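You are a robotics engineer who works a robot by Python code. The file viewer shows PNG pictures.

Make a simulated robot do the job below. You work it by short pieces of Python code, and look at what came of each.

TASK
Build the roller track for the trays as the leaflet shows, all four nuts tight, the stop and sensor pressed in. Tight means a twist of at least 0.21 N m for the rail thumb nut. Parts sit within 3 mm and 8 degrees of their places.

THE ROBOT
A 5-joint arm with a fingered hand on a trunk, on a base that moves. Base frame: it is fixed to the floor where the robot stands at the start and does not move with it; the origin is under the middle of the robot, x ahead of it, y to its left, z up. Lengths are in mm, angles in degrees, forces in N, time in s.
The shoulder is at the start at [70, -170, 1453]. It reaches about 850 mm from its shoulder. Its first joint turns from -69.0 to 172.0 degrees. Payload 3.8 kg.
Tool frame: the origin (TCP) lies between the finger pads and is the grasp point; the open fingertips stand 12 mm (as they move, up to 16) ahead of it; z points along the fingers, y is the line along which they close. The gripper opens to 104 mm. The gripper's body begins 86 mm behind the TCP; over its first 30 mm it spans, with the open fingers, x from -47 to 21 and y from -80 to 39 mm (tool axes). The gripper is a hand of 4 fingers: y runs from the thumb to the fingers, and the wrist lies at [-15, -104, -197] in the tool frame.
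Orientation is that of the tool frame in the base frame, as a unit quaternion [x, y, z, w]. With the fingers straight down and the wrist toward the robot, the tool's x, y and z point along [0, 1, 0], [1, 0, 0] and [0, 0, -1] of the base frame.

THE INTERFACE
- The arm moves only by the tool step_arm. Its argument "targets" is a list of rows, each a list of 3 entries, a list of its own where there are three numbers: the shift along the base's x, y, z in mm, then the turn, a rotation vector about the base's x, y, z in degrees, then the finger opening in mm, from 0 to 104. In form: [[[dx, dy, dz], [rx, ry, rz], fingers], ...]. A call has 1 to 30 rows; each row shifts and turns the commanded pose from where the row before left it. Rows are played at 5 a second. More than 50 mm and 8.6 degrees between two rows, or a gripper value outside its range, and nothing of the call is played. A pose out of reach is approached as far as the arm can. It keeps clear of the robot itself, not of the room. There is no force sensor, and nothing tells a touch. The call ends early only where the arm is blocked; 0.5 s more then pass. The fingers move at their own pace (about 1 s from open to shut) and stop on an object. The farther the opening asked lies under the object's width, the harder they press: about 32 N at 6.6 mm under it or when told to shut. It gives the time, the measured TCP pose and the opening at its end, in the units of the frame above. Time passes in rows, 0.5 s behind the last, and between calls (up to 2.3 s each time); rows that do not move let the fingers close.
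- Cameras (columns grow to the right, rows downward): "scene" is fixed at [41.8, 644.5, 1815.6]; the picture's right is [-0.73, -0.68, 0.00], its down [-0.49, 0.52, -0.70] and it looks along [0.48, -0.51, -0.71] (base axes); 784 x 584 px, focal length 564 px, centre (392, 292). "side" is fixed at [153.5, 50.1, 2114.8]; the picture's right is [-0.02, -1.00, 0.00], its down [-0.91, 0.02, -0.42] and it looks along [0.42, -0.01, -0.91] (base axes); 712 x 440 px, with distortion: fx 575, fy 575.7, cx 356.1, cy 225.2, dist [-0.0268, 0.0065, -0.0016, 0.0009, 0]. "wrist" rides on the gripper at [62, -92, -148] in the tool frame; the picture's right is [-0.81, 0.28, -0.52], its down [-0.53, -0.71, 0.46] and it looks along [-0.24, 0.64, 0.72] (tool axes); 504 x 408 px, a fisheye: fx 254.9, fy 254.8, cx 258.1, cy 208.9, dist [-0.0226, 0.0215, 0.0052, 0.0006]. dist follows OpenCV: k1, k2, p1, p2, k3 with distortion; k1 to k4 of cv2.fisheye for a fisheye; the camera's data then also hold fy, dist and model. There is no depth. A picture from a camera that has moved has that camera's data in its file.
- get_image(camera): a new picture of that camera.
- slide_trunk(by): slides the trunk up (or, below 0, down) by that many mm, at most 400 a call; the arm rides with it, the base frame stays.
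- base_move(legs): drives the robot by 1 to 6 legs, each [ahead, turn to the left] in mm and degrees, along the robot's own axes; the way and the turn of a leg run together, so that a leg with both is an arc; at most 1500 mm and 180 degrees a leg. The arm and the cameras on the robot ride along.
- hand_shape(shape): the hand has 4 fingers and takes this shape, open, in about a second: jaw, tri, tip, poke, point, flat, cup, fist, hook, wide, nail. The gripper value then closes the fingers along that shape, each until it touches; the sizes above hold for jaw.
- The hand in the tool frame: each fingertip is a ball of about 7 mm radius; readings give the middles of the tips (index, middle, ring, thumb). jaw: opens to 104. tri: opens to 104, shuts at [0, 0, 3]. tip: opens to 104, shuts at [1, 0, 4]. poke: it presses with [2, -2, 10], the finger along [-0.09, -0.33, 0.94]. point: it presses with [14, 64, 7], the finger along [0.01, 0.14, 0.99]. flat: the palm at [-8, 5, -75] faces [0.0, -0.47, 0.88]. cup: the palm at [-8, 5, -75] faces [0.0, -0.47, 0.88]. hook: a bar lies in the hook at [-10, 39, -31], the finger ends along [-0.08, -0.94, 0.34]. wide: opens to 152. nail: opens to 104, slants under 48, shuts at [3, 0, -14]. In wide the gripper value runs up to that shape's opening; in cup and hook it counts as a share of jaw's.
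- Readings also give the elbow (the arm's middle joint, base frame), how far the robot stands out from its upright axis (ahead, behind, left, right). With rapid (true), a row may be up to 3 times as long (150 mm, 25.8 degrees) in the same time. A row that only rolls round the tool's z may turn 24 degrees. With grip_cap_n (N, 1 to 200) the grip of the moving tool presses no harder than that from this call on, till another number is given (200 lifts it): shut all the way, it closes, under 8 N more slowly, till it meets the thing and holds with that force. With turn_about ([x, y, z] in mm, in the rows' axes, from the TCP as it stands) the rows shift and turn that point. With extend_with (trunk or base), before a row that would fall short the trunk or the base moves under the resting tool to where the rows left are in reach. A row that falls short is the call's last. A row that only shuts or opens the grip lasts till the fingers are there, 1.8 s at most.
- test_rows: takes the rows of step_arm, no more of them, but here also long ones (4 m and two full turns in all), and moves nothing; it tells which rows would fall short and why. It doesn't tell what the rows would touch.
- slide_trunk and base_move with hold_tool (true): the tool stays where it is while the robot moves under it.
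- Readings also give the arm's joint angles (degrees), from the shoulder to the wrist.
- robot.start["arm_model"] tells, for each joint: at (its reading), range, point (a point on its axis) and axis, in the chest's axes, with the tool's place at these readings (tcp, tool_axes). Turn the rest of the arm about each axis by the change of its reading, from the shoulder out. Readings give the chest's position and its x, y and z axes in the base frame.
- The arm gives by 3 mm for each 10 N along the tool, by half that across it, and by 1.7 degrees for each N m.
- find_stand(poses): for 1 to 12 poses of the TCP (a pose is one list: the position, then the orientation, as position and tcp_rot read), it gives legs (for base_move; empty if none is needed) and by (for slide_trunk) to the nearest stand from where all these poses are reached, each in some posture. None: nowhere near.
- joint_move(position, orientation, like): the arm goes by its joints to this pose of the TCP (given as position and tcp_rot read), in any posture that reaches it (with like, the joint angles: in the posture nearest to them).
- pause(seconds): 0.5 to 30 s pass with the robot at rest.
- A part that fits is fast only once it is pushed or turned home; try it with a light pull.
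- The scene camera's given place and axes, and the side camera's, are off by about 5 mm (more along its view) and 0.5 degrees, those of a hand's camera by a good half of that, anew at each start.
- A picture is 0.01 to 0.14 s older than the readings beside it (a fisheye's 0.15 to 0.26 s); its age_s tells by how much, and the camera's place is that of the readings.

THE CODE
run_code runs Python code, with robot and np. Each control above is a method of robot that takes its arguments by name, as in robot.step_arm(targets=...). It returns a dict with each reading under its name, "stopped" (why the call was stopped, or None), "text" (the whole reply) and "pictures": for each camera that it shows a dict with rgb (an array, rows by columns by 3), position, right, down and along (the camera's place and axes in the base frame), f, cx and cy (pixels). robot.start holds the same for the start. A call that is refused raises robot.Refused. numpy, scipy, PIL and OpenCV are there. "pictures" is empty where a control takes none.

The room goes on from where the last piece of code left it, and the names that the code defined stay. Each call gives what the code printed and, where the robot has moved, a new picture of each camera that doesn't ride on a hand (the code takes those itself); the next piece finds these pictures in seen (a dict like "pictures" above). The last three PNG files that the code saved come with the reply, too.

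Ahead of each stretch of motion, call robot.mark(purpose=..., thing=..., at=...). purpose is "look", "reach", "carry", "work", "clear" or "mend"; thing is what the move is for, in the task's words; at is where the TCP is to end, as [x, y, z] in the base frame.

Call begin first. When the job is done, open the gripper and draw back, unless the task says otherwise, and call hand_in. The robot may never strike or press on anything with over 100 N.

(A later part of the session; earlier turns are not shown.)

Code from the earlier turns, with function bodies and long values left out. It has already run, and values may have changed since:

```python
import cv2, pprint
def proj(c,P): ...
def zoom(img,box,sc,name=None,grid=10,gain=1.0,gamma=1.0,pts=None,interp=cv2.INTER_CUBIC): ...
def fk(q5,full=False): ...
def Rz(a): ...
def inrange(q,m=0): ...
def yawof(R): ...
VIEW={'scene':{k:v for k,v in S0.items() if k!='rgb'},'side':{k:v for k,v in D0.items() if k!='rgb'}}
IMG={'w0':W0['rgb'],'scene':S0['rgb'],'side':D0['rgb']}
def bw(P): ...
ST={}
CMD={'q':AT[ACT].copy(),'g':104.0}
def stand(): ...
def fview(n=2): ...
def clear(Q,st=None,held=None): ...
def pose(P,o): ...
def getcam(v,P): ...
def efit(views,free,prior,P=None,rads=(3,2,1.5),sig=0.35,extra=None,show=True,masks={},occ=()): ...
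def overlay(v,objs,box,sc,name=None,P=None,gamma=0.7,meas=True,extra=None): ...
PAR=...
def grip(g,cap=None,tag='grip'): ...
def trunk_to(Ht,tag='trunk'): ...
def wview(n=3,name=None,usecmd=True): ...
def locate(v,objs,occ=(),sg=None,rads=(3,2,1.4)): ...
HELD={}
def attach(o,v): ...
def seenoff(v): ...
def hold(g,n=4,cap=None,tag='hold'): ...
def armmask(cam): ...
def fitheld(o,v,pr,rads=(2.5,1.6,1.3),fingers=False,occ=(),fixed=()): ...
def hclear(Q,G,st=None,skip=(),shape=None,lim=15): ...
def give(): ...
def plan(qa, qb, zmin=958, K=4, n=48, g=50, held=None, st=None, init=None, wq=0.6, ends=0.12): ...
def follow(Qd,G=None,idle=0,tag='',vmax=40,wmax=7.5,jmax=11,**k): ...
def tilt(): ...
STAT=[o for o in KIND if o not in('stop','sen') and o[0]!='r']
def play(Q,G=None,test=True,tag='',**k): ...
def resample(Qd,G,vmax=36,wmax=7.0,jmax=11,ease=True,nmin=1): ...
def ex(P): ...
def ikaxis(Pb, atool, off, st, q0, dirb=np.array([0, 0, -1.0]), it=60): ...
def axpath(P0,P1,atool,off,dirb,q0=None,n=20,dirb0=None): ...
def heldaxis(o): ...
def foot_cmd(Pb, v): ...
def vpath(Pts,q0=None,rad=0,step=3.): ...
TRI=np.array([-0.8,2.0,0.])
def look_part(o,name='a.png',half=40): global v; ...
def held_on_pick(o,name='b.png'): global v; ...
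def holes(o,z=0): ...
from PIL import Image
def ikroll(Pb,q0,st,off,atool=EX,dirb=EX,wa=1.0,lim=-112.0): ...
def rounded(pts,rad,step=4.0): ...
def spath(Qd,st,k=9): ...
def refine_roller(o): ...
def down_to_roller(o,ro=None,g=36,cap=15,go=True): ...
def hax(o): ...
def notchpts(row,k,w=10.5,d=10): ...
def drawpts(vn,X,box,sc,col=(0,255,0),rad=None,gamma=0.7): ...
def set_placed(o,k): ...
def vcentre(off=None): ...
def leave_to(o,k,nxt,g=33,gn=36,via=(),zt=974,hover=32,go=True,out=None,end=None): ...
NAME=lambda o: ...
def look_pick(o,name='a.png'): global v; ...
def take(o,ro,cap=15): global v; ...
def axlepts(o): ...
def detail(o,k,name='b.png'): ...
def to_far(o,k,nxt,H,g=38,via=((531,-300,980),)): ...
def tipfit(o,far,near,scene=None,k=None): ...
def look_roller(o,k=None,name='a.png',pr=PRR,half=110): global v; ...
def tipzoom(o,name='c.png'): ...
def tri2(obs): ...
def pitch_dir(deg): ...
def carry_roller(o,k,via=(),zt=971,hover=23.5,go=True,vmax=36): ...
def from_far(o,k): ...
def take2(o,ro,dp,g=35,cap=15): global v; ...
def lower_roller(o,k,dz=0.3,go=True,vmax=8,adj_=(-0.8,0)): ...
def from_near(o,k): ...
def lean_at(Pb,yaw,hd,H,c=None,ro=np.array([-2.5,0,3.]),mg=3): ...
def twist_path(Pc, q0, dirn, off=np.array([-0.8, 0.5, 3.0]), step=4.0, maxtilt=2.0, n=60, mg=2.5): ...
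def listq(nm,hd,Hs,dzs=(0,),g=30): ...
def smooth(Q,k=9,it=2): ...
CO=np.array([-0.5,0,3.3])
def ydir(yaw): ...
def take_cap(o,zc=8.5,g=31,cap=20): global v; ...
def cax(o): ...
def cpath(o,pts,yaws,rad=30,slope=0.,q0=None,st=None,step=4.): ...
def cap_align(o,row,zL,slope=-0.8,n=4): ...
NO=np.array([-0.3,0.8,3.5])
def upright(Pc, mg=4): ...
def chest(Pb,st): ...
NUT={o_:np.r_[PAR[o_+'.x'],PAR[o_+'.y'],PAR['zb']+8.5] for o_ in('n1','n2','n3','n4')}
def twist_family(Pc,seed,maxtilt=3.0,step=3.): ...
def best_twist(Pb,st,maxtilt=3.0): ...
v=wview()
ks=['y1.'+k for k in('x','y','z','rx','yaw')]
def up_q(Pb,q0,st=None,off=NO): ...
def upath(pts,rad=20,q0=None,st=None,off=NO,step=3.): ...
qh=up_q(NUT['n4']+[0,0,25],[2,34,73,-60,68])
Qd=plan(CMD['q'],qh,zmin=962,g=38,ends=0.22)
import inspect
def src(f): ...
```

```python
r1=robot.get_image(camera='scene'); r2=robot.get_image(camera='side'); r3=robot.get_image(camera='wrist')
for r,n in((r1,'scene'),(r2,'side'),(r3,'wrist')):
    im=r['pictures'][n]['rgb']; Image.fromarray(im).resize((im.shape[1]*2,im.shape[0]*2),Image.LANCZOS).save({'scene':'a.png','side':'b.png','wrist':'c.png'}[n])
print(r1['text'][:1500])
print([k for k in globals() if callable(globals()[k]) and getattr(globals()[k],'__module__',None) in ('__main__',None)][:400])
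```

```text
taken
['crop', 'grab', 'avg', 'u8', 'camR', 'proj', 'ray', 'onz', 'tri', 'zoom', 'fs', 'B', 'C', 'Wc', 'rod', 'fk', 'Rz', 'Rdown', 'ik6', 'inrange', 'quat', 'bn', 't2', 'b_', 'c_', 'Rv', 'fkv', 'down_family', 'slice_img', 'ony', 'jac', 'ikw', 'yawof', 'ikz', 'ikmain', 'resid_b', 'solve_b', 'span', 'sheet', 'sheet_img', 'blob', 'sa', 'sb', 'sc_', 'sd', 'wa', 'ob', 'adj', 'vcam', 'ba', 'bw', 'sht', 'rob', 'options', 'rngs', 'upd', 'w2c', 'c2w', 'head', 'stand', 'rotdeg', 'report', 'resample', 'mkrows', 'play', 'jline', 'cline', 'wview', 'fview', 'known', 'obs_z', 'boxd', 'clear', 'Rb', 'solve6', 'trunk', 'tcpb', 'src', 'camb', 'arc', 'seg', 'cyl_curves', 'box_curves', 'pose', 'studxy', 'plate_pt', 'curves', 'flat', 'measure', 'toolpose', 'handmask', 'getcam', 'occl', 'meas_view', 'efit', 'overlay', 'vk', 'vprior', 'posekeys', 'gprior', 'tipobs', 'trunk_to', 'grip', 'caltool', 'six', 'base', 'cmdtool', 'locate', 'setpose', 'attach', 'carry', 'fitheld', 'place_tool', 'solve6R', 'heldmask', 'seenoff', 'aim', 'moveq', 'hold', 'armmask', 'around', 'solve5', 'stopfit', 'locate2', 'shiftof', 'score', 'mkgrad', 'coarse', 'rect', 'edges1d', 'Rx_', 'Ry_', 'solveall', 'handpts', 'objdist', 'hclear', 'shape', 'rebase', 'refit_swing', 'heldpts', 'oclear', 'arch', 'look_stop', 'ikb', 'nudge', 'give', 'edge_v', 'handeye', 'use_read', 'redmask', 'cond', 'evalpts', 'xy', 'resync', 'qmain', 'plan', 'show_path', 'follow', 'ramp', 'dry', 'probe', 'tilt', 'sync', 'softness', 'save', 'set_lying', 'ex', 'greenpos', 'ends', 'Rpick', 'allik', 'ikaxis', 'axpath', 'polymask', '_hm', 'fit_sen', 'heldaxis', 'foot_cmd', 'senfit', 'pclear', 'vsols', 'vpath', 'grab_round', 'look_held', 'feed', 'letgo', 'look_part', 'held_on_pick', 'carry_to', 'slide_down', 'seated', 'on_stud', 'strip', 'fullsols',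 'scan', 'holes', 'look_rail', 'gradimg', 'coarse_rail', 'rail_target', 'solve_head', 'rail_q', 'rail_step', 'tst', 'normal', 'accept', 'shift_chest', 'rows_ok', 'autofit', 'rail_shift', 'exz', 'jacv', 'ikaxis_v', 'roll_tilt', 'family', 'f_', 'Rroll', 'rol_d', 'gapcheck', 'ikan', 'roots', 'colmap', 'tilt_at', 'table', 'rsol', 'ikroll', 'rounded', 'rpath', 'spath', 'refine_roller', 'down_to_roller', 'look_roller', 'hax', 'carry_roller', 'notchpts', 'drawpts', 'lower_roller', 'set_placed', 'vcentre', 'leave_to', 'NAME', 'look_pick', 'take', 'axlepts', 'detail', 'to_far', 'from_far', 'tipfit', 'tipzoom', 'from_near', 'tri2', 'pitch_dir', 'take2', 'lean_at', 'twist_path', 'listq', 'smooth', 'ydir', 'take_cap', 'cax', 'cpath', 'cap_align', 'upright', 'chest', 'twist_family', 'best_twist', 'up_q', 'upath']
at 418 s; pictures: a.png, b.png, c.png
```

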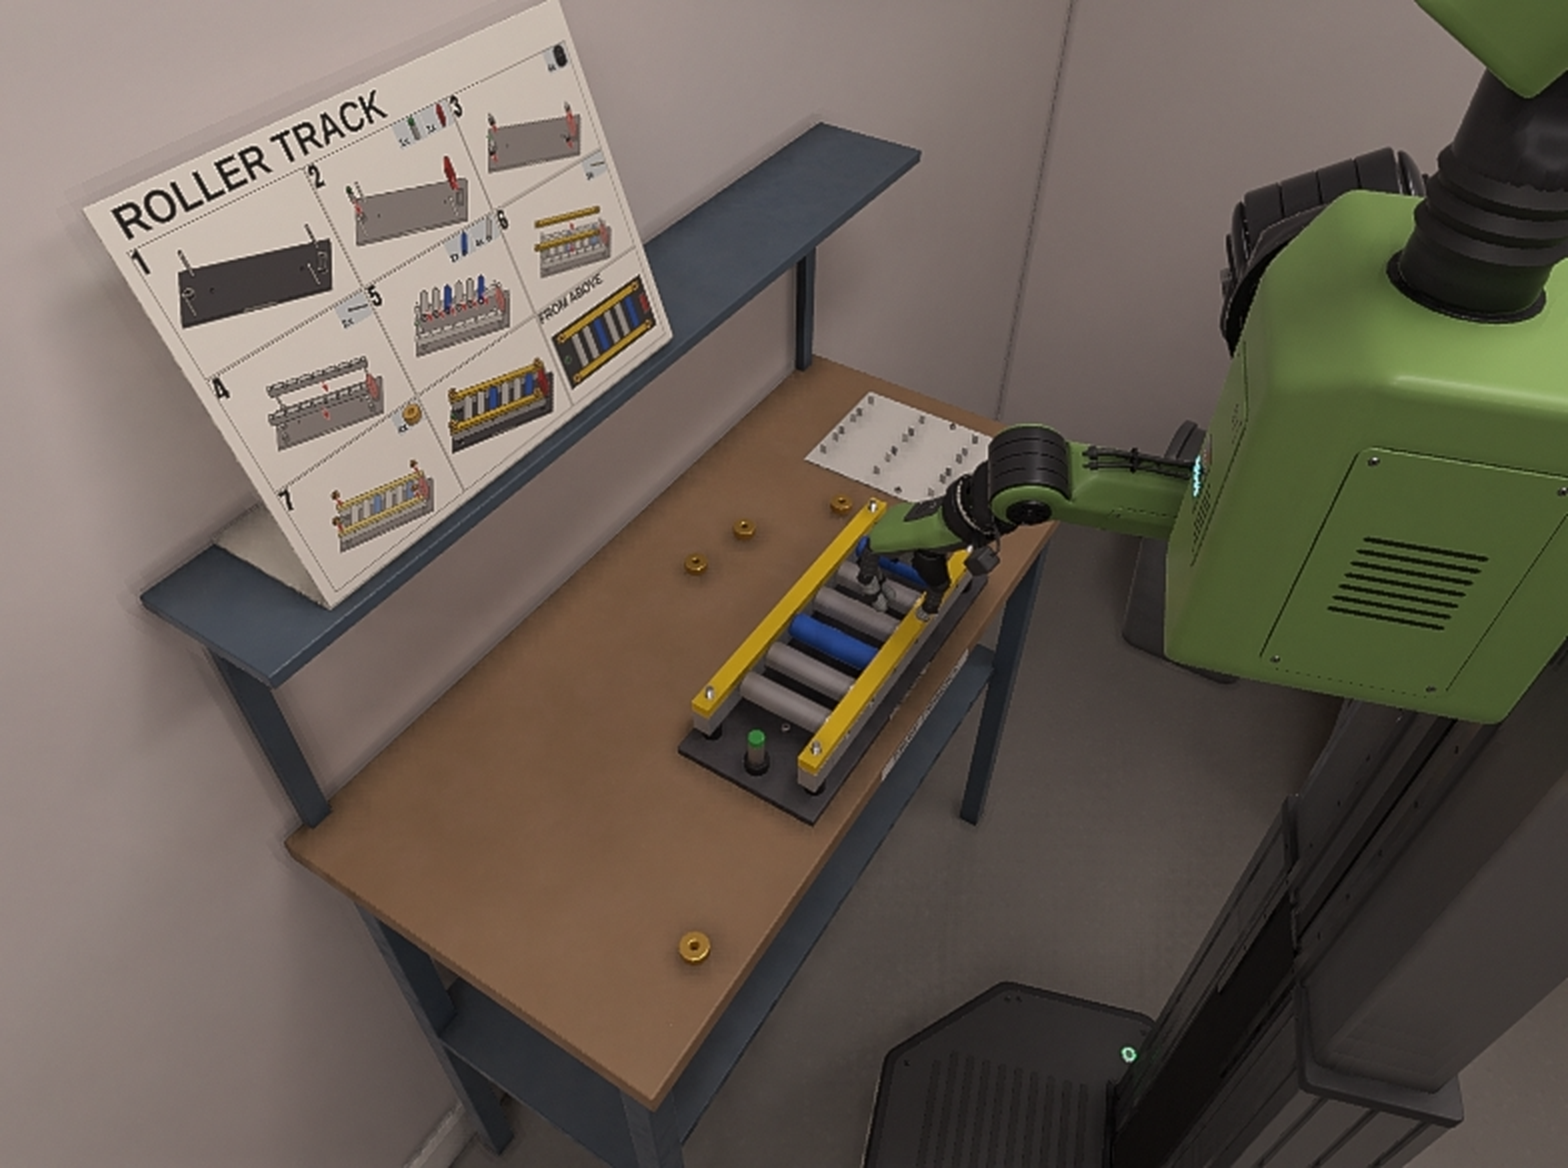

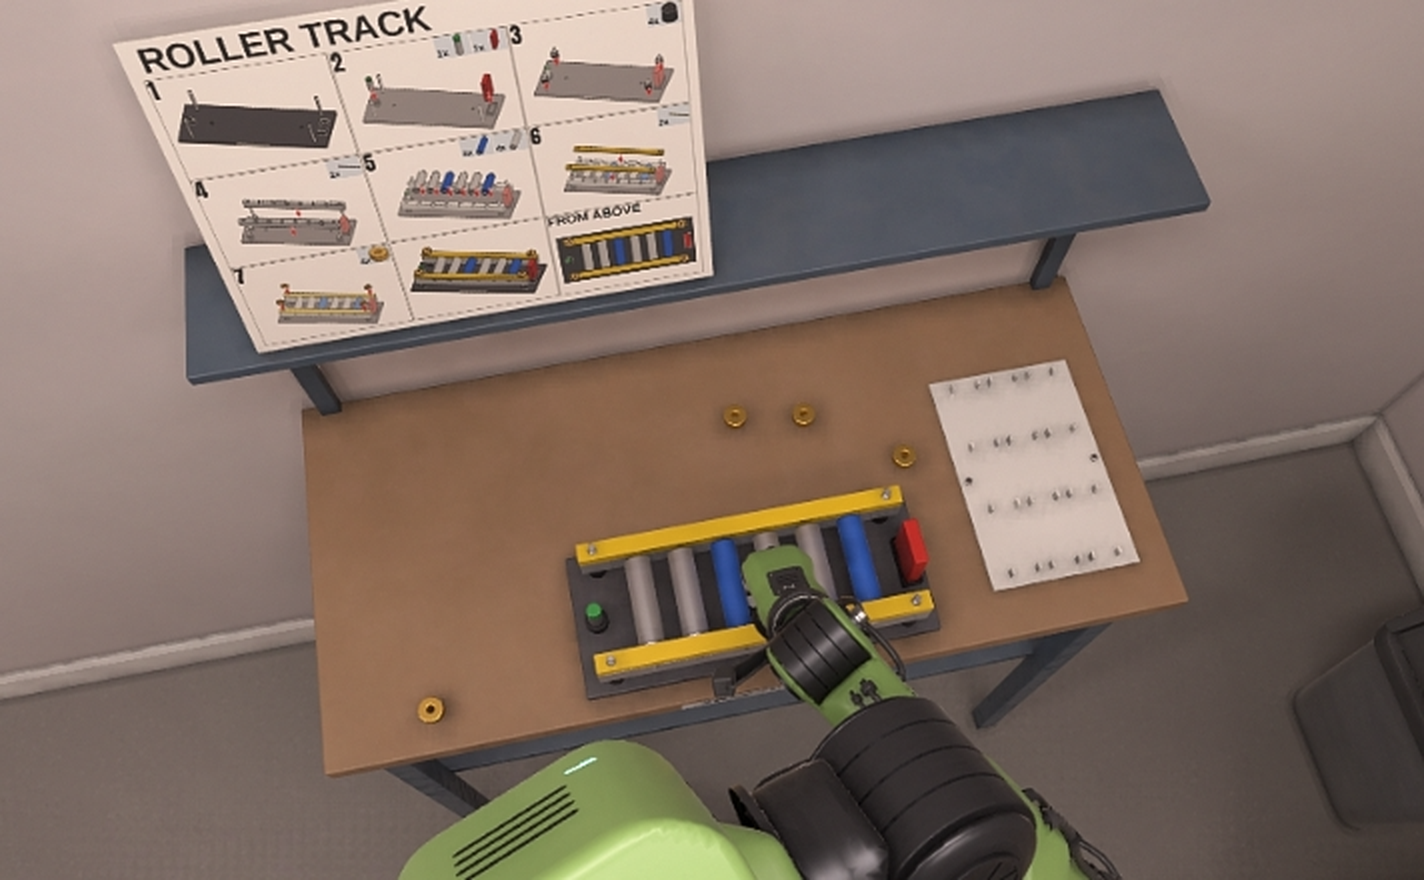

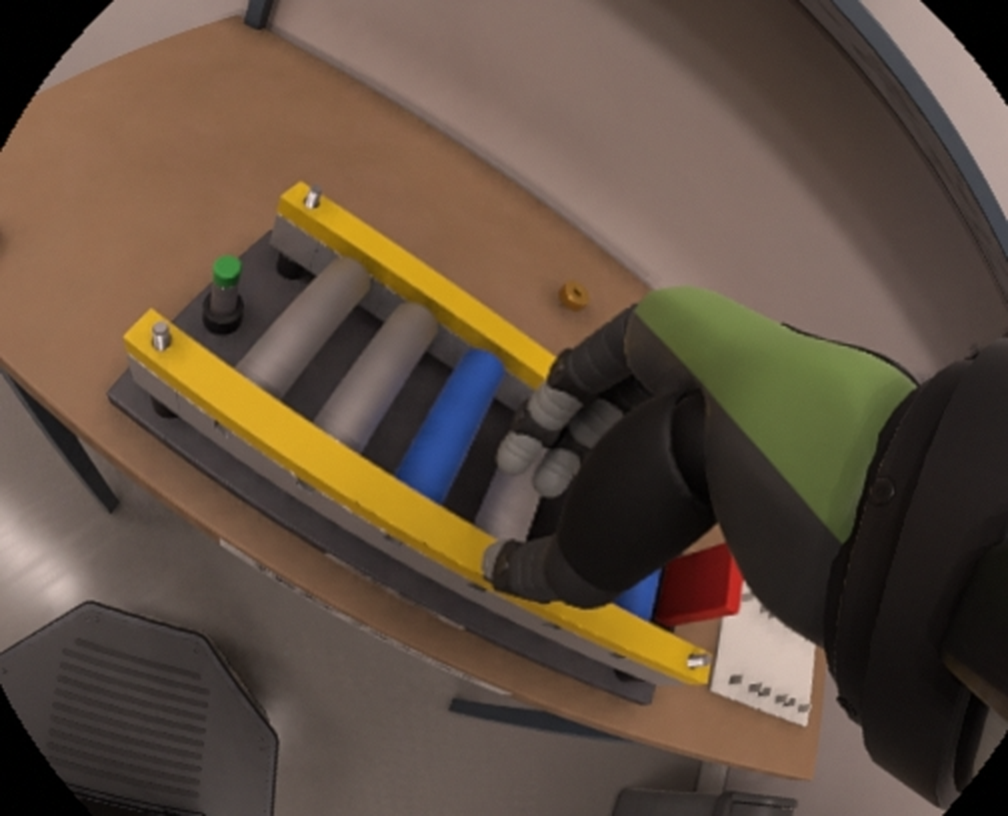

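```python
def avgimg(cam,n=12):
    A=[robot.get_image(camera=cam)['pictures'][cam]['rgb'].astype(float) for i in range(n)]
    return np.mean(A,0)
Aw=avgimg('wrist'); As=avgimg('scene'); Ad=avgimg('side')
def cz(A,cx,cy,h,k): 
    return np.array(Image.fromarray(np.clip(A[cy-h:cy+h,cx-h:cx+h],0,255).astype(np.uint8)).resize((2*h*k,2*h*k),Image.BICUBIC))
Image.fromarray(np.vstack([np.hstack([cz(Aw,80,168,14,14),cz(Aw,348,330,14,14),cz(Aw,156,99,14,14),cz(Aw,286,148,14,14)]),
 np.hstack([cz(As,347,473,14,14),cz(As,347,282,14,14),cz(As,408,374,14,14),cz(As,205,207,14,14)])])).save('a.png')
print(PAR.keys() if hasattr(PAR,'keys') else None)
print(Qd.round(1)[::6])
```

```text
', 'rF3.y', 'rF3.z', 'rF3.yaw', 'rN1.x', 'rN1.y', 'rN1.z', 'rN1.yaw', 'rN2.x', 'rN2.y', 'rN2.z', 'rN2.yaw', 'rN3.x', 'rN3.y', 'rN3.z', 'rN3.yaw', 'w22.0', 'w22.1', 'w22.2', 'w22.3', 'w22.4', 'w22.5', 'w23.0', 'w23.1', 'w23.2', 'w23.3', 'w23.4', 'w23.5', 'w24.0', 'w24.1', 'w24.2', 'w24.3', 'w24.4', 'w24.5', 'w25.0', 'w25.1', 'w25.2', 'w25.3', 'w25.4', 'w25.5', 'w26.0', 'w26.1', 'w26.2', 'w26.3', 'w26.4', 'w26.5', 'w27.0', 'w27.1', 'w27.2', 'w27.3', 'w27.4', 'w27.5', 'w28.0', 'w28.1', 'w28.2', 'w28.3', 'w28.4', 'w28.5', 'w29.0', 'w29.1', 'w29.2', 'w29.3', 'w29.4', 'w29.5', 'w30.0', 'w30.1', 'w30.2', 'w30.3', 'w30.4', 'w30.5', 'w31.0', 'w31.1', 'w31.2', 'w31.3', 'w31.4', 'w31.5', 'w32.0', 'w32.1', 'w32.2', 'w32.3', 'w32.4', 'w32.5', 'w33.0', 'w33.1', 'w33.2', 'w33.3', 'w33.4', 'w33.5', 'w34.0', 'w34.1', 'w34.2', 'w34.3', 'w34.4', 'w34.5', 'w36.0', 'w36.1', 'w36.2', 'w36.3', 'w36.4', 'w36.5', 'w37.0', 'w37.1', 'w37.2', 'w37.3', 'w37.4', 'w37.5', 'w38.0', 'w38.1', 'w38.2', 'w38.3', 'w38.4', 'w38.5', 'w39.0', 'w39.1', 'w39.2', 'w39.3', 'w39.4', 'w39.5', 'w40.0', 'w40.1', 'w40.2', 'w40.3', 'w40.4', 'w40.5',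 'w41.0', 'w41.1', 'w41.2', 'w41.3', 'w41.4', 'w41.5', 'w42.0', 'w42.1', 'w42.2', 'w42.3', 'w42.4', 'w42.5', 'sen.z', 'sen.rx', 'sen.ry', 'sen.yaw', 'w43.0', 'w43.1', 'w43.2', 'w43.3', 'w43.4', 'w43.5', 'w44.0', 'w44.1', 'w44.2', 'w44.3', 'w44.4', 'w44.5', 'w45.0', 'w45.1', 'w45.2', 'w45.3', 'w45.4', 'w45.5', 'w46.0', 'w46.1', 'w46.2', 'w46.3', 'w46.4', 'w46.5', 'w47.0', 'w47.1', 'w47.2', 'w47.3', 'w47.4', 'w47.5', 'w48.0', 'w48.1', 'w48.2', 'w48.3', 'w48.4', 'w48.5', 'w49.0', 'w49.1', 'w49.2', 'w49.3', 'w49.4', 'w49.5', 'w50.0', 'w50.1', 'w50.2', 'w50.3', 'w50.4', 'w50.5', 'w51.0', 'w51.1', 'w51.2', 'w51.3', 'w51.4', 'w51.5', 'w52.0', 'w52.1', 'w52.2', 'w52.3', 'w52.4', 'w52.5', 'w53.0', 'w53.1', 'w53.2', 'w53.3', 'w53.4', 'w53.5', 'w54.0', 'w54.1', 'w54.2', 'w54.3', 'w54.4', 'w54.5', 'w55.0', 'w55.1', 'w55.2', 'w55.3', 'w55.4', 'w55.5', 'w56.0', 'w56.1', 'w56.2', 'w56.3', 'w56.4', 'w56.5', 'w57.0', 'w57.1', 'w57.2', 'w57.3', 'w57.4', 'w57.5', 'w58.0', 'w58.1', 'w58.2', 'w58.3', 'w58.4', 'w58.5', 'w59.0', 'w59.1', 'w59.2', 'w59.3', 'w59.4', 'w59.5', 'w60.0', 'w60.1', 'w60.2', 'w60.3', 'w60.4', 'w60.5', 'w61.0', 'w61.1', 'w61.2', 'w61.3', 'w61.4', 'w61.5', 'sp1.z', 'sp1.rx', 'sp1.ry', 'sp1.yaw', 'w62.0', 'w62.1', 'w62.2', 'w62.3', 'w62.4', 'w62.5', 'w63.0', 'w63.1', 'w63.2', 'w63.3', 'w63.4', 'w63.5', 'w64.0', 'w64.1', 'w64.2', 'w64.3', 'w64.4', 'w64.5', 'w65.0', 'w65.1', 'w65.2', 'w65.3', 'w65.4', 'w65.5', 'w66.0', 'w66.1', 'w66.2', 'w66.3', 'w66.4', 'w66.5', 'w67.0', 'w67.1', 'w67.2', 'w67.3', 'w67.4', 'w67.5', 'sp2.z', 'sp2.rx', 'sp2.ry', 'sp2.yaw', 'w68.0', 'w68.1', 'w68.2', 'w68.3', 'w68.4', 'w68.5', 'w69.0', 'w69.1', 'w69.2', 'w69.3', 'w69.4', 'w69.5', 'w70.0', 'w70.1', 'w70.2', 'w70.3', 'w70.4', 'w70.5', 'w71.0', 'w71.1', 'w71.2', 'w71.3', 'w71.4', 'w71.5', 'w72.0',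 'w72.1', 'w72.2', 'w72.3', 'w72.4', 'w72.5', 'w73.0', 'w73.1', 'w73.2', 'w73.3', 'w73.4', 'w73.5', 'sp3.z', 'sp3.rx', 'sp3.ry', 'sp3.yaw', 'w74.0', 'w74.1', 'w74.2', 'w74.3', 'w74.4', 'w74.5', 'w75.0', 'w75.1', 'w75.2', 'w75.3', 'w75.4', 'w75.5', 'w76.0', 'w76.1', 'w76.2', 'w76.3', 'w76.4', 'w76.5', 'w77.0', 'w77.1', 'w77.2', 'w77.3', 'w77.4', 'w77.5', 'w78.0', 'w78.1', 'w78.2', 'w78.3', 'w78.4', 'w78.5', 'sp4.z', 'sp4.rx', 'sp4.ry', 'sp4.yaw', 'w79.0', 'w79.1', 'w79.2', 'w79.3', 'w79.4', 'w79.5', 'w80.0', 'w80.1', 'w80.2', 'w80.3', 'w80.4', 'w80.5', 'w81.0', 'w81.1', 'w81.2', 'w81.3', 'w81.4', 'w81.5', 'w82.0', 'w82.1', 'w82.2', 'w82.3', 'w82.4', 'w82.5', 'w83.0', 'w83.1', 'w83.2', 'w83.3', 'w83.4', 'w83.5', 'g1.z', 'g1.rx', 'g1.ry', 'w84.0', 'w84.1', 'w84.2', 'w84.3', 'w84.4', 'w84.5', 'w85.0', 'w85.1', 'w85.2', 'w85.3', 'w85.4', 'w85.5', 'w86.0', 'w86.1', 'w86.2', 'w86.3', 'w86.4', 'w86.5', 'w87.0', 'w87.1', 'w87.2', 'w87.3', 'w87.4', 'w87.5', 'w88.0', 'w88.1', 'w88.2', 'w88.3', 'w88.4', 'w88.5', 'w89.0', 'w89.1', 'w89.2', 'w89.3', 'w89.4', 'w89.5', 'w90.0', 'w90.1', 'w90.2', 'w90.3', 'w90.4', 'w90.5', 'w91.0', 'w91.1', 'w91.2', 'w91.3', 'w91.4', 'w91.5', 'w92.0', 'w92.1', 'w92.2', 'w92.3', 'w92.4', 'w92.5', 'w93.0', 'w93.1', 'w93.2', 'w93.3', 'w93.4', 'w93.5', 'w94.0', 'w94.1', 'w94.2', 'w94.3', 'w94.4', 'w94.5', 'w95.0', 'w95.1', 'w95.2', 'w95.3', 'w95.4', 'w95.5', 'g2.z', 'g2.rx', 'g2.ry', 'w96.0', 'w96.1', 'w96.2', 'w96.3', 'w96.4', 'w96.5', 'w98.0', 'w98.1', 'w98.2', 'w98.3', 'w98.4', 'w98.5', 'w99.0', 'w99.1', 'w99.2', 'w99.3', 'w99.4', 'w99.5', 'w100.0', 'w100.1', 'w100.2', 'w100.3', 'w100.4', 'w100.5', 'w101.0', 'w101.1', 'w101.2', 'w101.3', 'w101.4', 'w101.5', 'w102.0', 'w102.1', 'w102.2', 'w102.3', 'w102.4', 'w102.5', 'w103.0', 'w103.1', 'w103.2', 'w103.3',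 'w103.4', 'w103.5', 'w104.0', 'w104.1', 'w104.2', 'w104.3', 'w104.4', 'w104.5', 'w105.0', 'w105.1', 'w105.2', 'w105.3', 'w105.4', 'w105.5', 'w106.0', 'w106.1', 'w106.2', 'w106.3', 'w106.4', 'w106.5', 'w107.0', 'w107.1', 'w107.2', 'w107.3', 'w107.4', 'w107.5', 'rF1.ry', 'rF1.rx', 'w108.0', 'w108.1', 'w108.2', 'w108.3', 'w108.4', 'w108.5', 'w109.0', 'w109.1', 'w109.2', 'w109.3', 'w109.4', 'w109.5', 'w110.0', 'w110.1', 'w110.2', 'w110.3', 'w110.4', 'w110.5', 'w111.0', 'w111.1', 'w111.2', 'w111.3', 'w111.4', 'w111.5', 'w112.0', 'w112.1', 'w112.2', 'w112.3', 'w112.4', 'w112.5', 'rN1.ry', 'rN1.rx', 'w113.0', 'w113.1', 'w113.2', 'w113.3', 'w113.4', 'w113.5', 'w114.0', 'w114.1', 'w114.2', 'w114.3', 'w114.4', 'w114.5', 'w115.0', 'w115.1', 'w115.2', 'w115.3', 'w115.4', 'w115.5', 'w116.0', 'w116.1', 'w116.2', 'w116.3', 'w116.4', 'w116.5', 'w117.0', 'w117.1', 'w117.2', 'w117.3', 'w117.4', 'w117.5', 'rF2.ry', 'rF2.rx', 'w118.0', 'w118.1', 'w118.2', 'w118.3', 'w118.4', 'w118.5', 'w119.0', 'w119.1', 'w119.2', 'w119.3', 'w119.4', 'w119.5', 'w120.0', 'w120.1', 'w120.2', 'w120.3', 'w120.4', 'w120.5', 'w121.0', 'w121.1', 'w121.2', 'w121.3', 'w121.4', 'w121.5', 'rN2.ry', 'rN2.rx', 'w122.0', 'w122.1', 'w122.2', 'w122.3', 'w122.4', 'w122.5', 'w123.0', 'w123.1', 'w123.2', 'w123.3', 'w123.4', 'w123.5', 'w124.0', 'w124.1', 'w124.2', 'w124.3', 'w124.4', 'w124.5', 'w125.0', 'w125.1', 'w125.2', 'w125.3', 'w125.4', 'w125.5', 'w126.0', 'w126.1', 'w126.2', 'w126.3', 'w126.4', 'w126.5', 'w127.0', 'w127.1', 'w127.2', 'w127.3', 'w127.4', 'w127.5', 'w128.0', 'w128.1', 'w128.2', 'w128.3', 'w128.4', 'w128.5', 'rF3.ry', 'rF3.rx', 'w129.0', 'w129.1', 'w129.2', 'w129.3', 'w129.4', 'w129.5', 'w130.0', 'w130.1', 'w130.2', 'w130.3', 'w130.4', 'w130.5', 'w131.0', 'w131.1', 'w131.2', 'w131.3', 'w131.4', 'w131.5',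 'w132.0', 'w132.1', 'w132.2', 'w132.3', 'w132.4', 'w132.5', 'w133.0', 'w133.1', 'w133.2', 'w133.3', 'w133.4', 'w133.5', 'w134.0', 'w134.1', 'w134.2', 'w134.3', 'w134.4', 'w134.5', 'rN3.ry', 'rN3.rx', 'w136.0', 'w136.1', 'w136.2', 'w136.3', 'w136.4', 'w136.5', 'w137.0', 'w137.1', 'w137.2', 'w137.3', 'w137.4', 'w137.5', 'w138.0', 'w138.1', 'w138.2', 'w138.3', 'w138.4', 'w138.5', 'w139.0', 'w139.1', 'w139.2', 'w139.3', 'w139.4', 'w139.5', 'y2.z', 'y2.rx', 'y2.ry', 'w140.0', 'w140.1', 'w140.2', 'w140.3', 'w140.4', 'w140.5', 'w141.0', 'w141.1', 'w141.2', 'w141.3', 'w141.4', 'w141.5', 'w142.0', 'w142.1', 'w142.2', 'w142.3', 'w142.4', 'w142.5', 'w143.0', 'w143.1', 'w143.2', 'w143.3', 'w143.4', 'w143.5', 'w144.0', 'w144.1', 'w144.2', 'w144.3', 'w144.4', 'w144.5', 'w145.0', 'w145.1', 'w145.2', 'w145.3', 'w145.4', 'w145.5', 'y1.z', 'y1.rx', 'y1.ry', 'w146.0', 'w146.1', 'w146.2', 'w146.3', 'w146.4', 'w146.5', 'w147.0', 'w147.1', 'w147.2', 'w147.3', 'w147.4', 'w147.5', 'w148.0', 'w148.1', 'w148.2', 'w148.3', 'w148.4', 'w148.5', 'w149.0', 'w149.1', 'w149.2', 'w149.3', 'w149.4', 'w149.5', 'w150.0', 'w150.1', 'w150.2', 'w150.3', 'w150.4', 'w150.5', 'w151.0', 'w151.1', 'w151.2', 'w151.3', 'w151.4', 'w151.5'])
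[[-28.5  20.5 132.7 -73.4  31.7]
 [-25.2  25.  128.7 -74.1  39.1]
 [-22.   28.6 124.2 -74.6  45.7]
 [-18.8  31.9 119.8 -75.2  51.7]
 [-15.4  34.8 115.2 -75.8  57.1]
 [-11.7  36.7 109.1 -75.3  61.5]
 [ -7.5  37.1 100.2 -72.7  64.7]
 [ -2.8  35.9  87.6 -67.3  67. ]]
at 418 s; pictures: a.png
```

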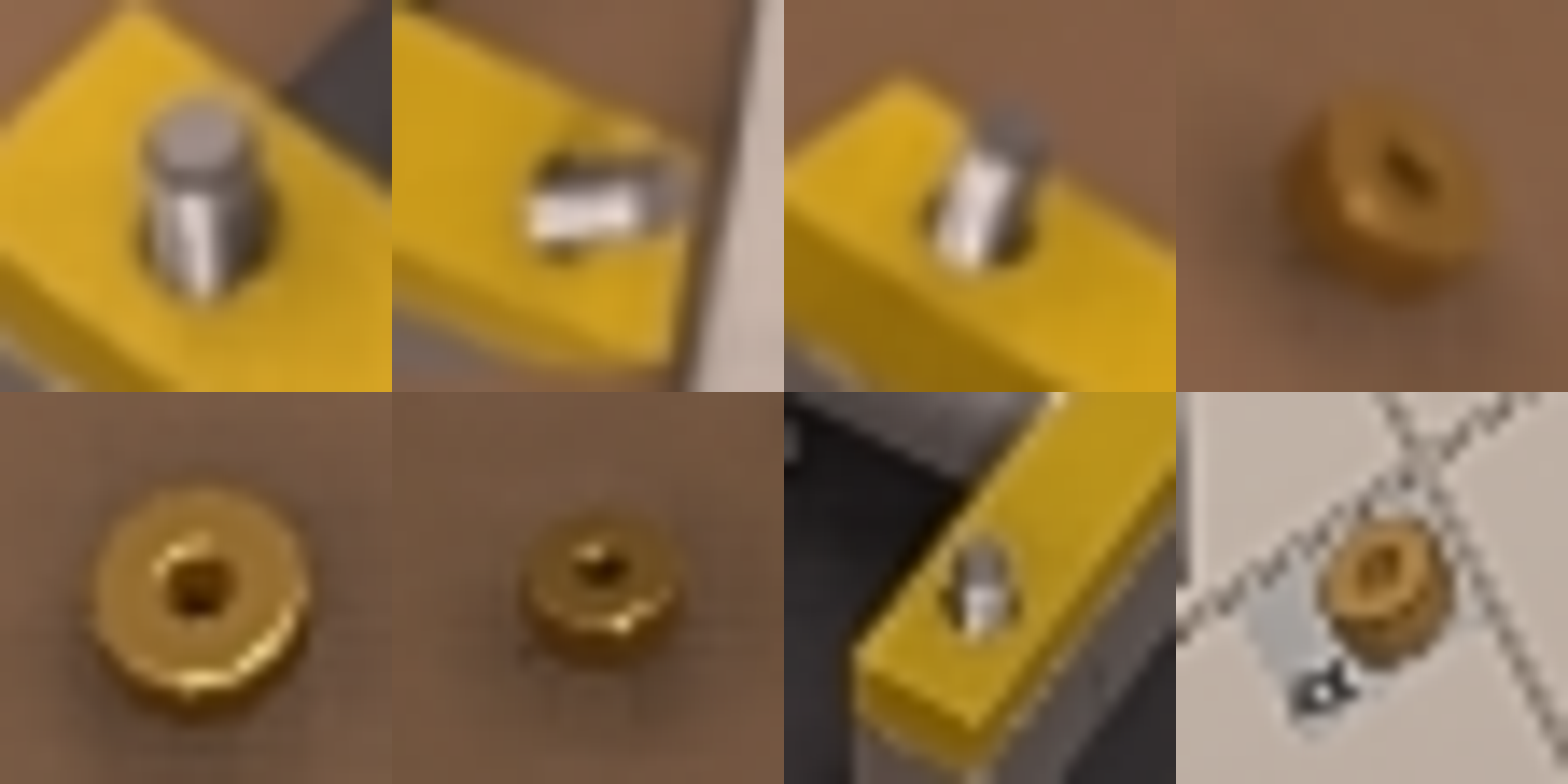

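```python
robot.mark(purpose='reach',thing='rail thumb nut',at=[float(a) for a in bw(np.r_[NUT['n4'][:2],875.])])
follow(Qd,38,idle=2,tag='over n4')
print(look_part('n4'))
```

```text
t 420.4 stand [  93.    34.4   18.1 1457. ] tcp [ 662.5 -314.7  898.6] yaw -47.2 grip 37.9 | r-c [ 1.1 -0.7 -0.3] dq [ 0.2 -0.2 -1.   1.1  0.2] flex 0.2
w152 n {'stFR': 9, 'n2': 6, 'n3': 38, 'stop': 4, 'sp3': 6, 'g1': 11, 'y2': 16} 
   seen tcp [ 663.26 -313.27  899.45] seen-cmd [1.85 0.75 0.51] [ 0.04 -0.07 -0.  ] sd [0.2  0.22 0.18 0.07 0.06 0.05]
fit n=32 med|r|=0.38 n4.x=661.24(0.18) n4.y=-315.26(0.16)
n4 moved [-0.5  -0.45  0.  ] 32
True
at 420 s; pictures: scene, side, a.png
```

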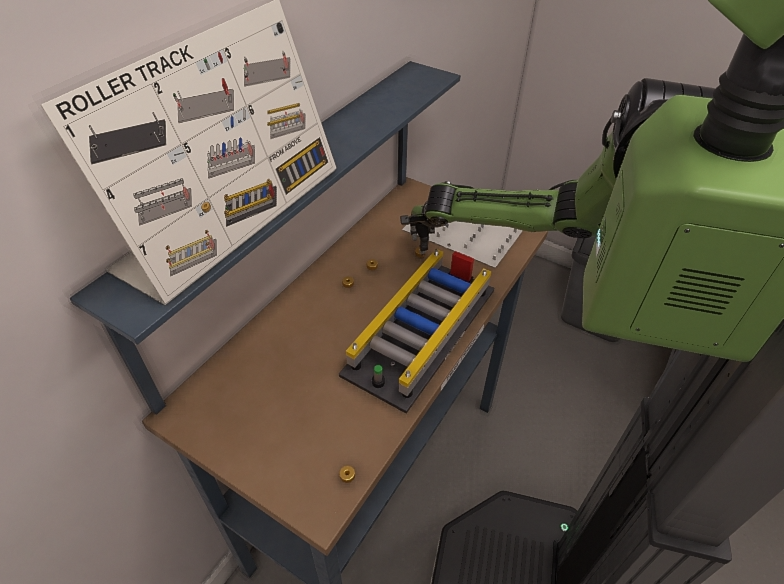

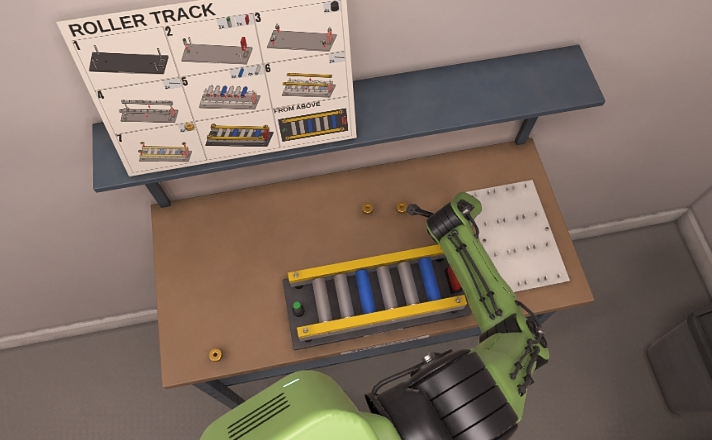

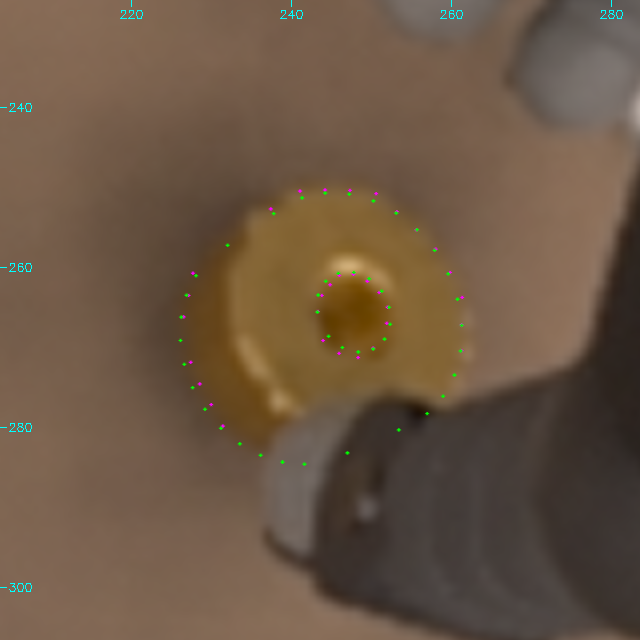

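```python
print(ST['fingertips'], TRI, NO)
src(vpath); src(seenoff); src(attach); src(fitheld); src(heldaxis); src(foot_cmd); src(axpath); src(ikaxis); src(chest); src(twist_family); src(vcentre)
Image.fromarray(VIEW[v]['rgb'].astype(np.uint8)).resize((1008,816),Image.LANCZOS).save('a.png')
```

```text
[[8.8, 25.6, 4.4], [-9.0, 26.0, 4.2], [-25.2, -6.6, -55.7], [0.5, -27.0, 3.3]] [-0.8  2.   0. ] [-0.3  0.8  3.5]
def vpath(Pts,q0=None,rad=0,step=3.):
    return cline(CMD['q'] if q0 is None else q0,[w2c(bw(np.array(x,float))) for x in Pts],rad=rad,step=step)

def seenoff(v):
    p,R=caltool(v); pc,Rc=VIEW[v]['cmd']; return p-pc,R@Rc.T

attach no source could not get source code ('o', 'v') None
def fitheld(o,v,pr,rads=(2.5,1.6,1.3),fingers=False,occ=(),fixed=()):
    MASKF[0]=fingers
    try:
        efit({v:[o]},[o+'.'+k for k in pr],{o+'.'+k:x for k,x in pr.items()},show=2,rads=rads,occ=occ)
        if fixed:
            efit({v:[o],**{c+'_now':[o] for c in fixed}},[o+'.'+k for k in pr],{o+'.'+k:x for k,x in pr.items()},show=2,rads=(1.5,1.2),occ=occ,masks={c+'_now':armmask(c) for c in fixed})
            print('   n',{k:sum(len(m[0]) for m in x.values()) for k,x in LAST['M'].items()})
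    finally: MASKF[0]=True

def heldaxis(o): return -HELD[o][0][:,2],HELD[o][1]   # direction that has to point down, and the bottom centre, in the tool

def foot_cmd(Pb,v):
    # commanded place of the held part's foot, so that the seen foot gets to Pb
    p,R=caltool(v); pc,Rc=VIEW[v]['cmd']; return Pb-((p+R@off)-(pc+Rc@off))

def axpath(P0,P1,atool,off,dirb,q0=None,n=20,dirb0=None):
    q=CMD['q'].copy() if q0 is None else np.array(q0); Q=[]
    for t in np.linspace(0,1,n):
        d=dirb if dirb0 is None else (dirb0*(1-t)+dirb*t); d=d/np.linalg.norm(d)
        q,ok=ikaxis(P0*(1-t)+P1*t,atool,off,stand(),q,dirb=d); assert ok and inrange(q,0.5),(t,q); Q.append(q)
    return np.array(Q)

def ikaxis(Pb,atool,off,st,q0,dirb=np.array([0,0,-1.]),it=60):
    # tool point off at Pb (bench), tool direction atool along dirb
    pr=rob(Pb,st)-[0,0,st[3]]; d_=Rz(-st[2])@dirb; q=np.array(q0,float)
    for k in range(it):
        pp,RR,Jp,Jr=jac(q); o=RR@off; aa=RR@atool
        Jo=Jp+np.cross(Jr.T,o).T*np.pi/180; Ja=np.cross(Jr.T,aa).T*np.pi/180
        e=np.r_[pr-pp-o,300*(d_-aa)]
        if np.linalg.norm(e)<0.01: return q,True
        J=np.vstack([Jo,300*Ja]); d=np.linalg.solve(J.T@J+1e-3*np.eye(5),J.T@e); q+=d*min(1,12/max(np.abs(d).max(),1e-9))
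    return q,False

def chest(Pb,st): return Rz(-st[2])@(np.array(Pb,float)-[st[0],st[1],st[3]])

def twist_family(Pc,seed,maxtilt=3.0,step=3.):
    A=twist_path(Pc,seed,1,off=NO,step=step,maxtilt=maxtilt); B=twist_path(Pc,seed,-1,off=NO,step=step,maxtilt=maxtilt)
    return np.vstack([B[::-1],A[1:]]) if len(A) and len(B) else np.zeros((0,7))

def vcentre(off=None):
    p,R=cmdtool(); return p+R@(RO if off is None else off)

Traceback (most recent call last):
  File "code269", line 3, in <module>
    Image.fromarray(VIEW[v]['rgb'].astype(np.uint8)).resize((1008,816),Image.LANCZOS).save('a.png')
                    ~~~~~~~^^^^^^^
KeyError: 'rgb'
at 420 s; pictures: none, as the robot has not moved
```

```python
def down_to_nut(o,v,zt=9.3,g=38,cap=10,vmax=12,dry=False):
    dp,dR=seenoff(v); t=pose(PAR,o)[1]
    T_=np.r_[t[:2],861.94+zt]-dp
    Qd_=upath([T_],rad=0); print(hclear(Qd_[len(Qd_)//2:],g,lim=12,skip=(o,)),clear(Qd_),Qd_[-1].round(1))
    Q,G=resample(Qd_,np.full(len(Qd_),g),vmax=vmax)
    if dry: return Q
    play(np.vstack([Q,Q[-1:]]),np.r_[G,g-6],tag='down to '+o,grip_cap_n=cap)
    grip(0,cap); hold(0,1)
print(down_to_nut('n4',v,dry=True).round(1))
```

```text
{'y2': 8.0, 'g1': 10.6, 'bench': 1.0} {'bench': 36} [  1.7  32.9  68.7 -52.9  64.6]
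[[  1.6  33.9  73.  -59.1  67.8]
 [  1.6  33.5  71.1 -56.2  66.3]
 [  1.7  33.1  69.5 -53.9  65.1]
 [  1.7  32.9  68.7 -52.9  64.6]]
at 420 s; pictures: none, as the robot has not moved
```

```python
down_to_nut('n4',v,zt=9.6)
held_on_pick('n4'); print(give(),tilt(),HELD['n4'])
```

```text
{'y2': 8.2, 'g1': 10.7, 'bench': 1.3} {'bench': 36} [  1.7  32.9  68.8 -53.   64.6]
t 422.2 stand [  93.    34.4   18.1 1457. ] tcp [ 659.6 -315.6  874.6] yaw -42.7 grip 33.3 | r-c [ 0.6 -0.4  0.1] dq [ 0.2 -0.1 -0.8  0.8  0.4] flex 0.1
t 423.7 stand [  93.    34.4   18.1 1457. ] tcp [ 659.4 -315.7  874.8] yaw -42.7 grip 19.4 | r-c [ 0.4 -0.4  0.3] dq [ 0.2 -0.1 -0.8  0.8  0.4] flex 0.2
tips [[8.9, 16.6, 4.3], [-8.2, 16.2, 4.8], [-25.1, -6.4, -60.4], [-0.2, -18.2, 2.7]]
t 424.4 stand [  93.    34.4   18.1 1457. ] tcp [ 659.6 -315.6  874.8] yaw -42.6 grip 19.8 | r-c [ 0.6 -0.4  0.3] dq [ 0.2 -0.1 -0.8  0.8  0.4] flex 0.0
tips [[8.9, 15.6, 3.6], [-8.2, 16.0, 4.3], [-24.3, -5.3, -65.5], [-0.2, -18.2, 2.7]]
w153 n {'stFR': 8, 'n2': 5, 'n3': 34, 'sp3': 4, 'g1': 10, 'y2': 12} 
   seen tcp [ 659.71 -314.21  875.02] seen-cmd [0.71 1.04 0.48] [-0.01 -0.1  -0.07] sd [0.18 0.21 0.15 0.07 0.06 0.05]
fit n=29 med|r|=0.35 n4.x=661.63(0.23) n4.y=-316.18(0.26) n4.z=0.01(0.20) n4.rx=0.12(0.93) n4.ry=0.61(0.93)
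held n4 origin in tool [-0.18  2.73 13.07] axis z in tool [  0.38   0.61 -57.29] x-axis angle 47.59
0.26569152745275915 0.03984722335655444 (array([[ 0.67,  0.74,  0.01],
       [ 0.74, -0.67,  0.01],
       [ 0.01, -0.  , -1.  ]]), array([-0.18,  2.73, 13.07]))
at 424 s; pictures: scene, side, b.png
```

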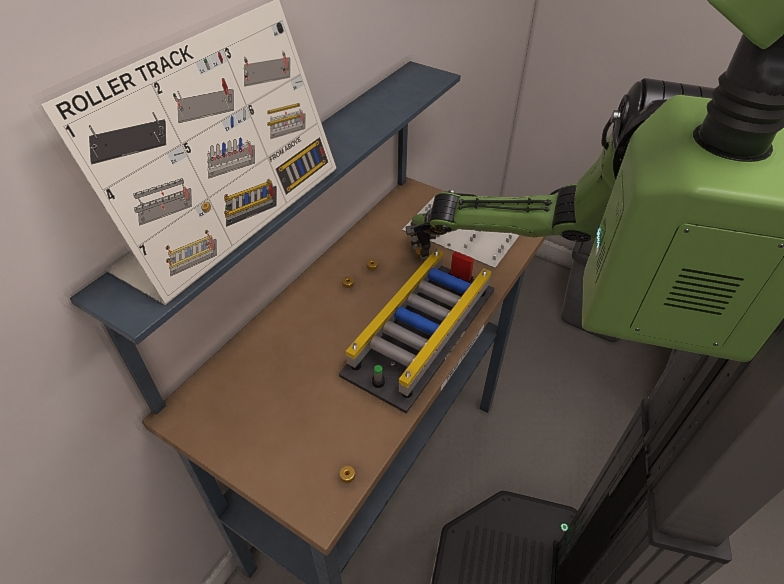

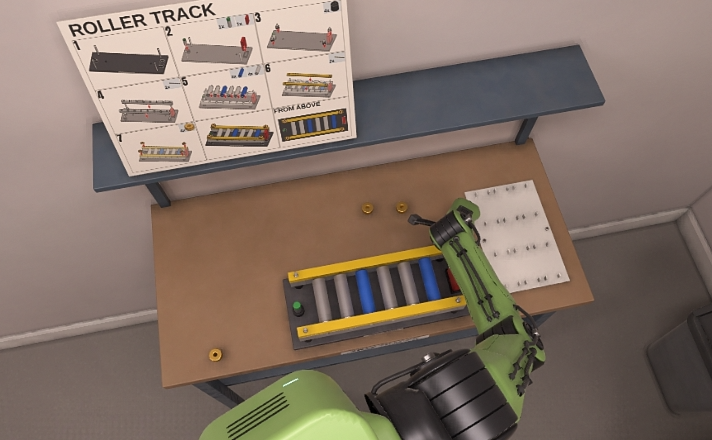

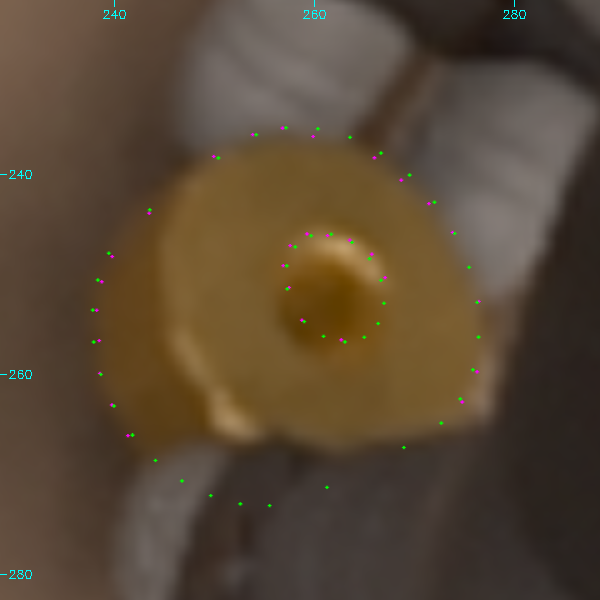

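```python
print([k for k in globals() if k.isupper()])
print({k:x for k,x in PAR.items() if k.startswith('n') or k.startswith('nut')})
```

```text
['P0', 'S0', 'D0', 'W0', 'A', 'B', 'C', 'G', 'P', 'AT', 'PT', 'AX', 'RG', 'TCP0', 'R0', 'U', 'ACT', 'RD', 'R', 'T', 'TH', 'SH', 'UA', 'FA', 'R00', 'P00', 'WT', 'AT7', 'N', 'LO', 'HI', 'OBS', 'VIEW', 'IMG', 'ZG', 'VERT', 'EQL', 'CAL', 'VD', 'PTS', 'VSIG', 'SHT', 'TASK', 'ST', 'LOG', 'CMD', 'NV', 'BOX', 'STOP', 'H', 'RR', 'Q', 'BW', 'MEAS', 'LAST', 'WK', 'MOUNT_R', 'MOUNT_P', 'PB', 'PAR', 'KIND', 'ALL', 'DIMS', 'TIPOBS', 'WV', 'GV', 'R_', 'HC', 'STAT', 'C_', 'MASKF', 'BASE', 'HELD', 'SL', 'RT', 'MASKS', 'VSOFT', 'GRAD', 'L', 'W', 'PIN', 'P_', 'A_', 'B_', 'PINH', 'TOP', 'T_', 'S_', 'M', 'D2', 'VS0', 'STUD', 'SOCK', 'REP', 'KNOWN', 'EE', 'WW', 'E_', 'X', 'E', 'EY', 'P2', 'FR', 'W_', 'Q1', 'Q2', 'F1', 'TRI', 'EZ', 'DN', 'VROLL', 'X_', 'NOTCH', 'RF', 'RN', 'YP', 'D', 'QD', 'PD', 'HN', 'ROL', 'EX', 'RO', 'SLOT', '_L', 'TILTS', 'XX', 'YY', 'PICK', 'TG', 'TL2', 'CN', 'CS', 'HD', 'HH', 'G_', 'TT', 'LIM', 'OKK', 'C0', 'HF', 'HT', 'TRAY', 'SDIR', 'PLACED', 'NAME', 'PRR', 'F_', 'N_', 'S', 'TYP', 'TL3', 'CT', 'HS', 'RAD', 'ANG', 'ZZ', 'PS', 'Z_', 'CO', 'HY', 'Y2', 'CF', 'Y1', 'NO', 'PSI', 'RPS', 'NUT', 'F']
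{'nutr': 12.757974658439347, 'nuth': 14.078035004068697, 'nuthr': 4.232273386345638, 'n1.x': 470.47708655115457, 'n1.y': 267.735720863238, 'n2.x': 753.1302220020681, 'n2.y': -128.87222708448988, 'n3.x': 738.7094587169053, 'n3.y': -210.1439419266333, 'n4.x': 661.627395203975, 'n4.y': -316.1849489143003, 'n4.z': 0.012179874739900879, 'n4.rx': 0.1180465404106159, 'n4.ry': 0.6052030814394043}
at 424 s; pictures: none, as the robot has not moved
```

```python
def topview(v,Xc,half=20,sc=16,img=None,gain=True):
    # picture v mapped on the level plane through Xc (bench), n up, s left
    g=np.arange(-half,half,1/sc); A_,B_2=np.meshgrid(-g,-g,indexing='ij')
    P3=np.c_[Xc[0]+A_.ravel(),Xc[1]+B_2.ravel(),np.full(A_.size,Xc[2])]
    u=proj(getcam(v,PAR),P3).reshape(A_.shape+(2,)).astype(np.float32)
    im=IMG[v] if img is None else img
    out=cv2.remap(np.asarray(im,np.float32),u[...,0],u[...,1],cv2.INTER_CUBIC)
    if gain: out=out*(235/np.percentile(out,99.5))
    return np.ascontiguousarray(np.clip(out,0,255).astype(np.uint8))
def circ(im,r,half=20,sc=16,c=(0,0),col=(0,255,0),n=36):
    for a in np.linspace(0,2*np.pi,n,endpoint=False):
        cv2.circle(im,(int(round((half-c[1]-r*np.sin(a))*sc)),int(round((half-c[0]-r*np.cos(a))*sc))),1,col,-1)
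    return im
print(type(IMG['w153']),IMG['w153'].shape)
i1=topview('w152',np.r_[661.24,-315.26,861.94+14.08]); i2=topview('w153',np.r_[661.63,-316.18,861.94+14.08])
for i in (i1,i2): circ(i,12.76); circ(i,4.2)
Image.fromarray(np.hstack([i1,i2])).save('a.png')
for w in ('w152','w153'): print(getcam(w,PAR)['position'])
```

```text
<class 'numpy.ndarray'> (408, 504, 3)
[ 646.12 -200.6  1046.98]
[ 633.69 -203.08 1022.42]
at 424 s; pictures: a.png
```

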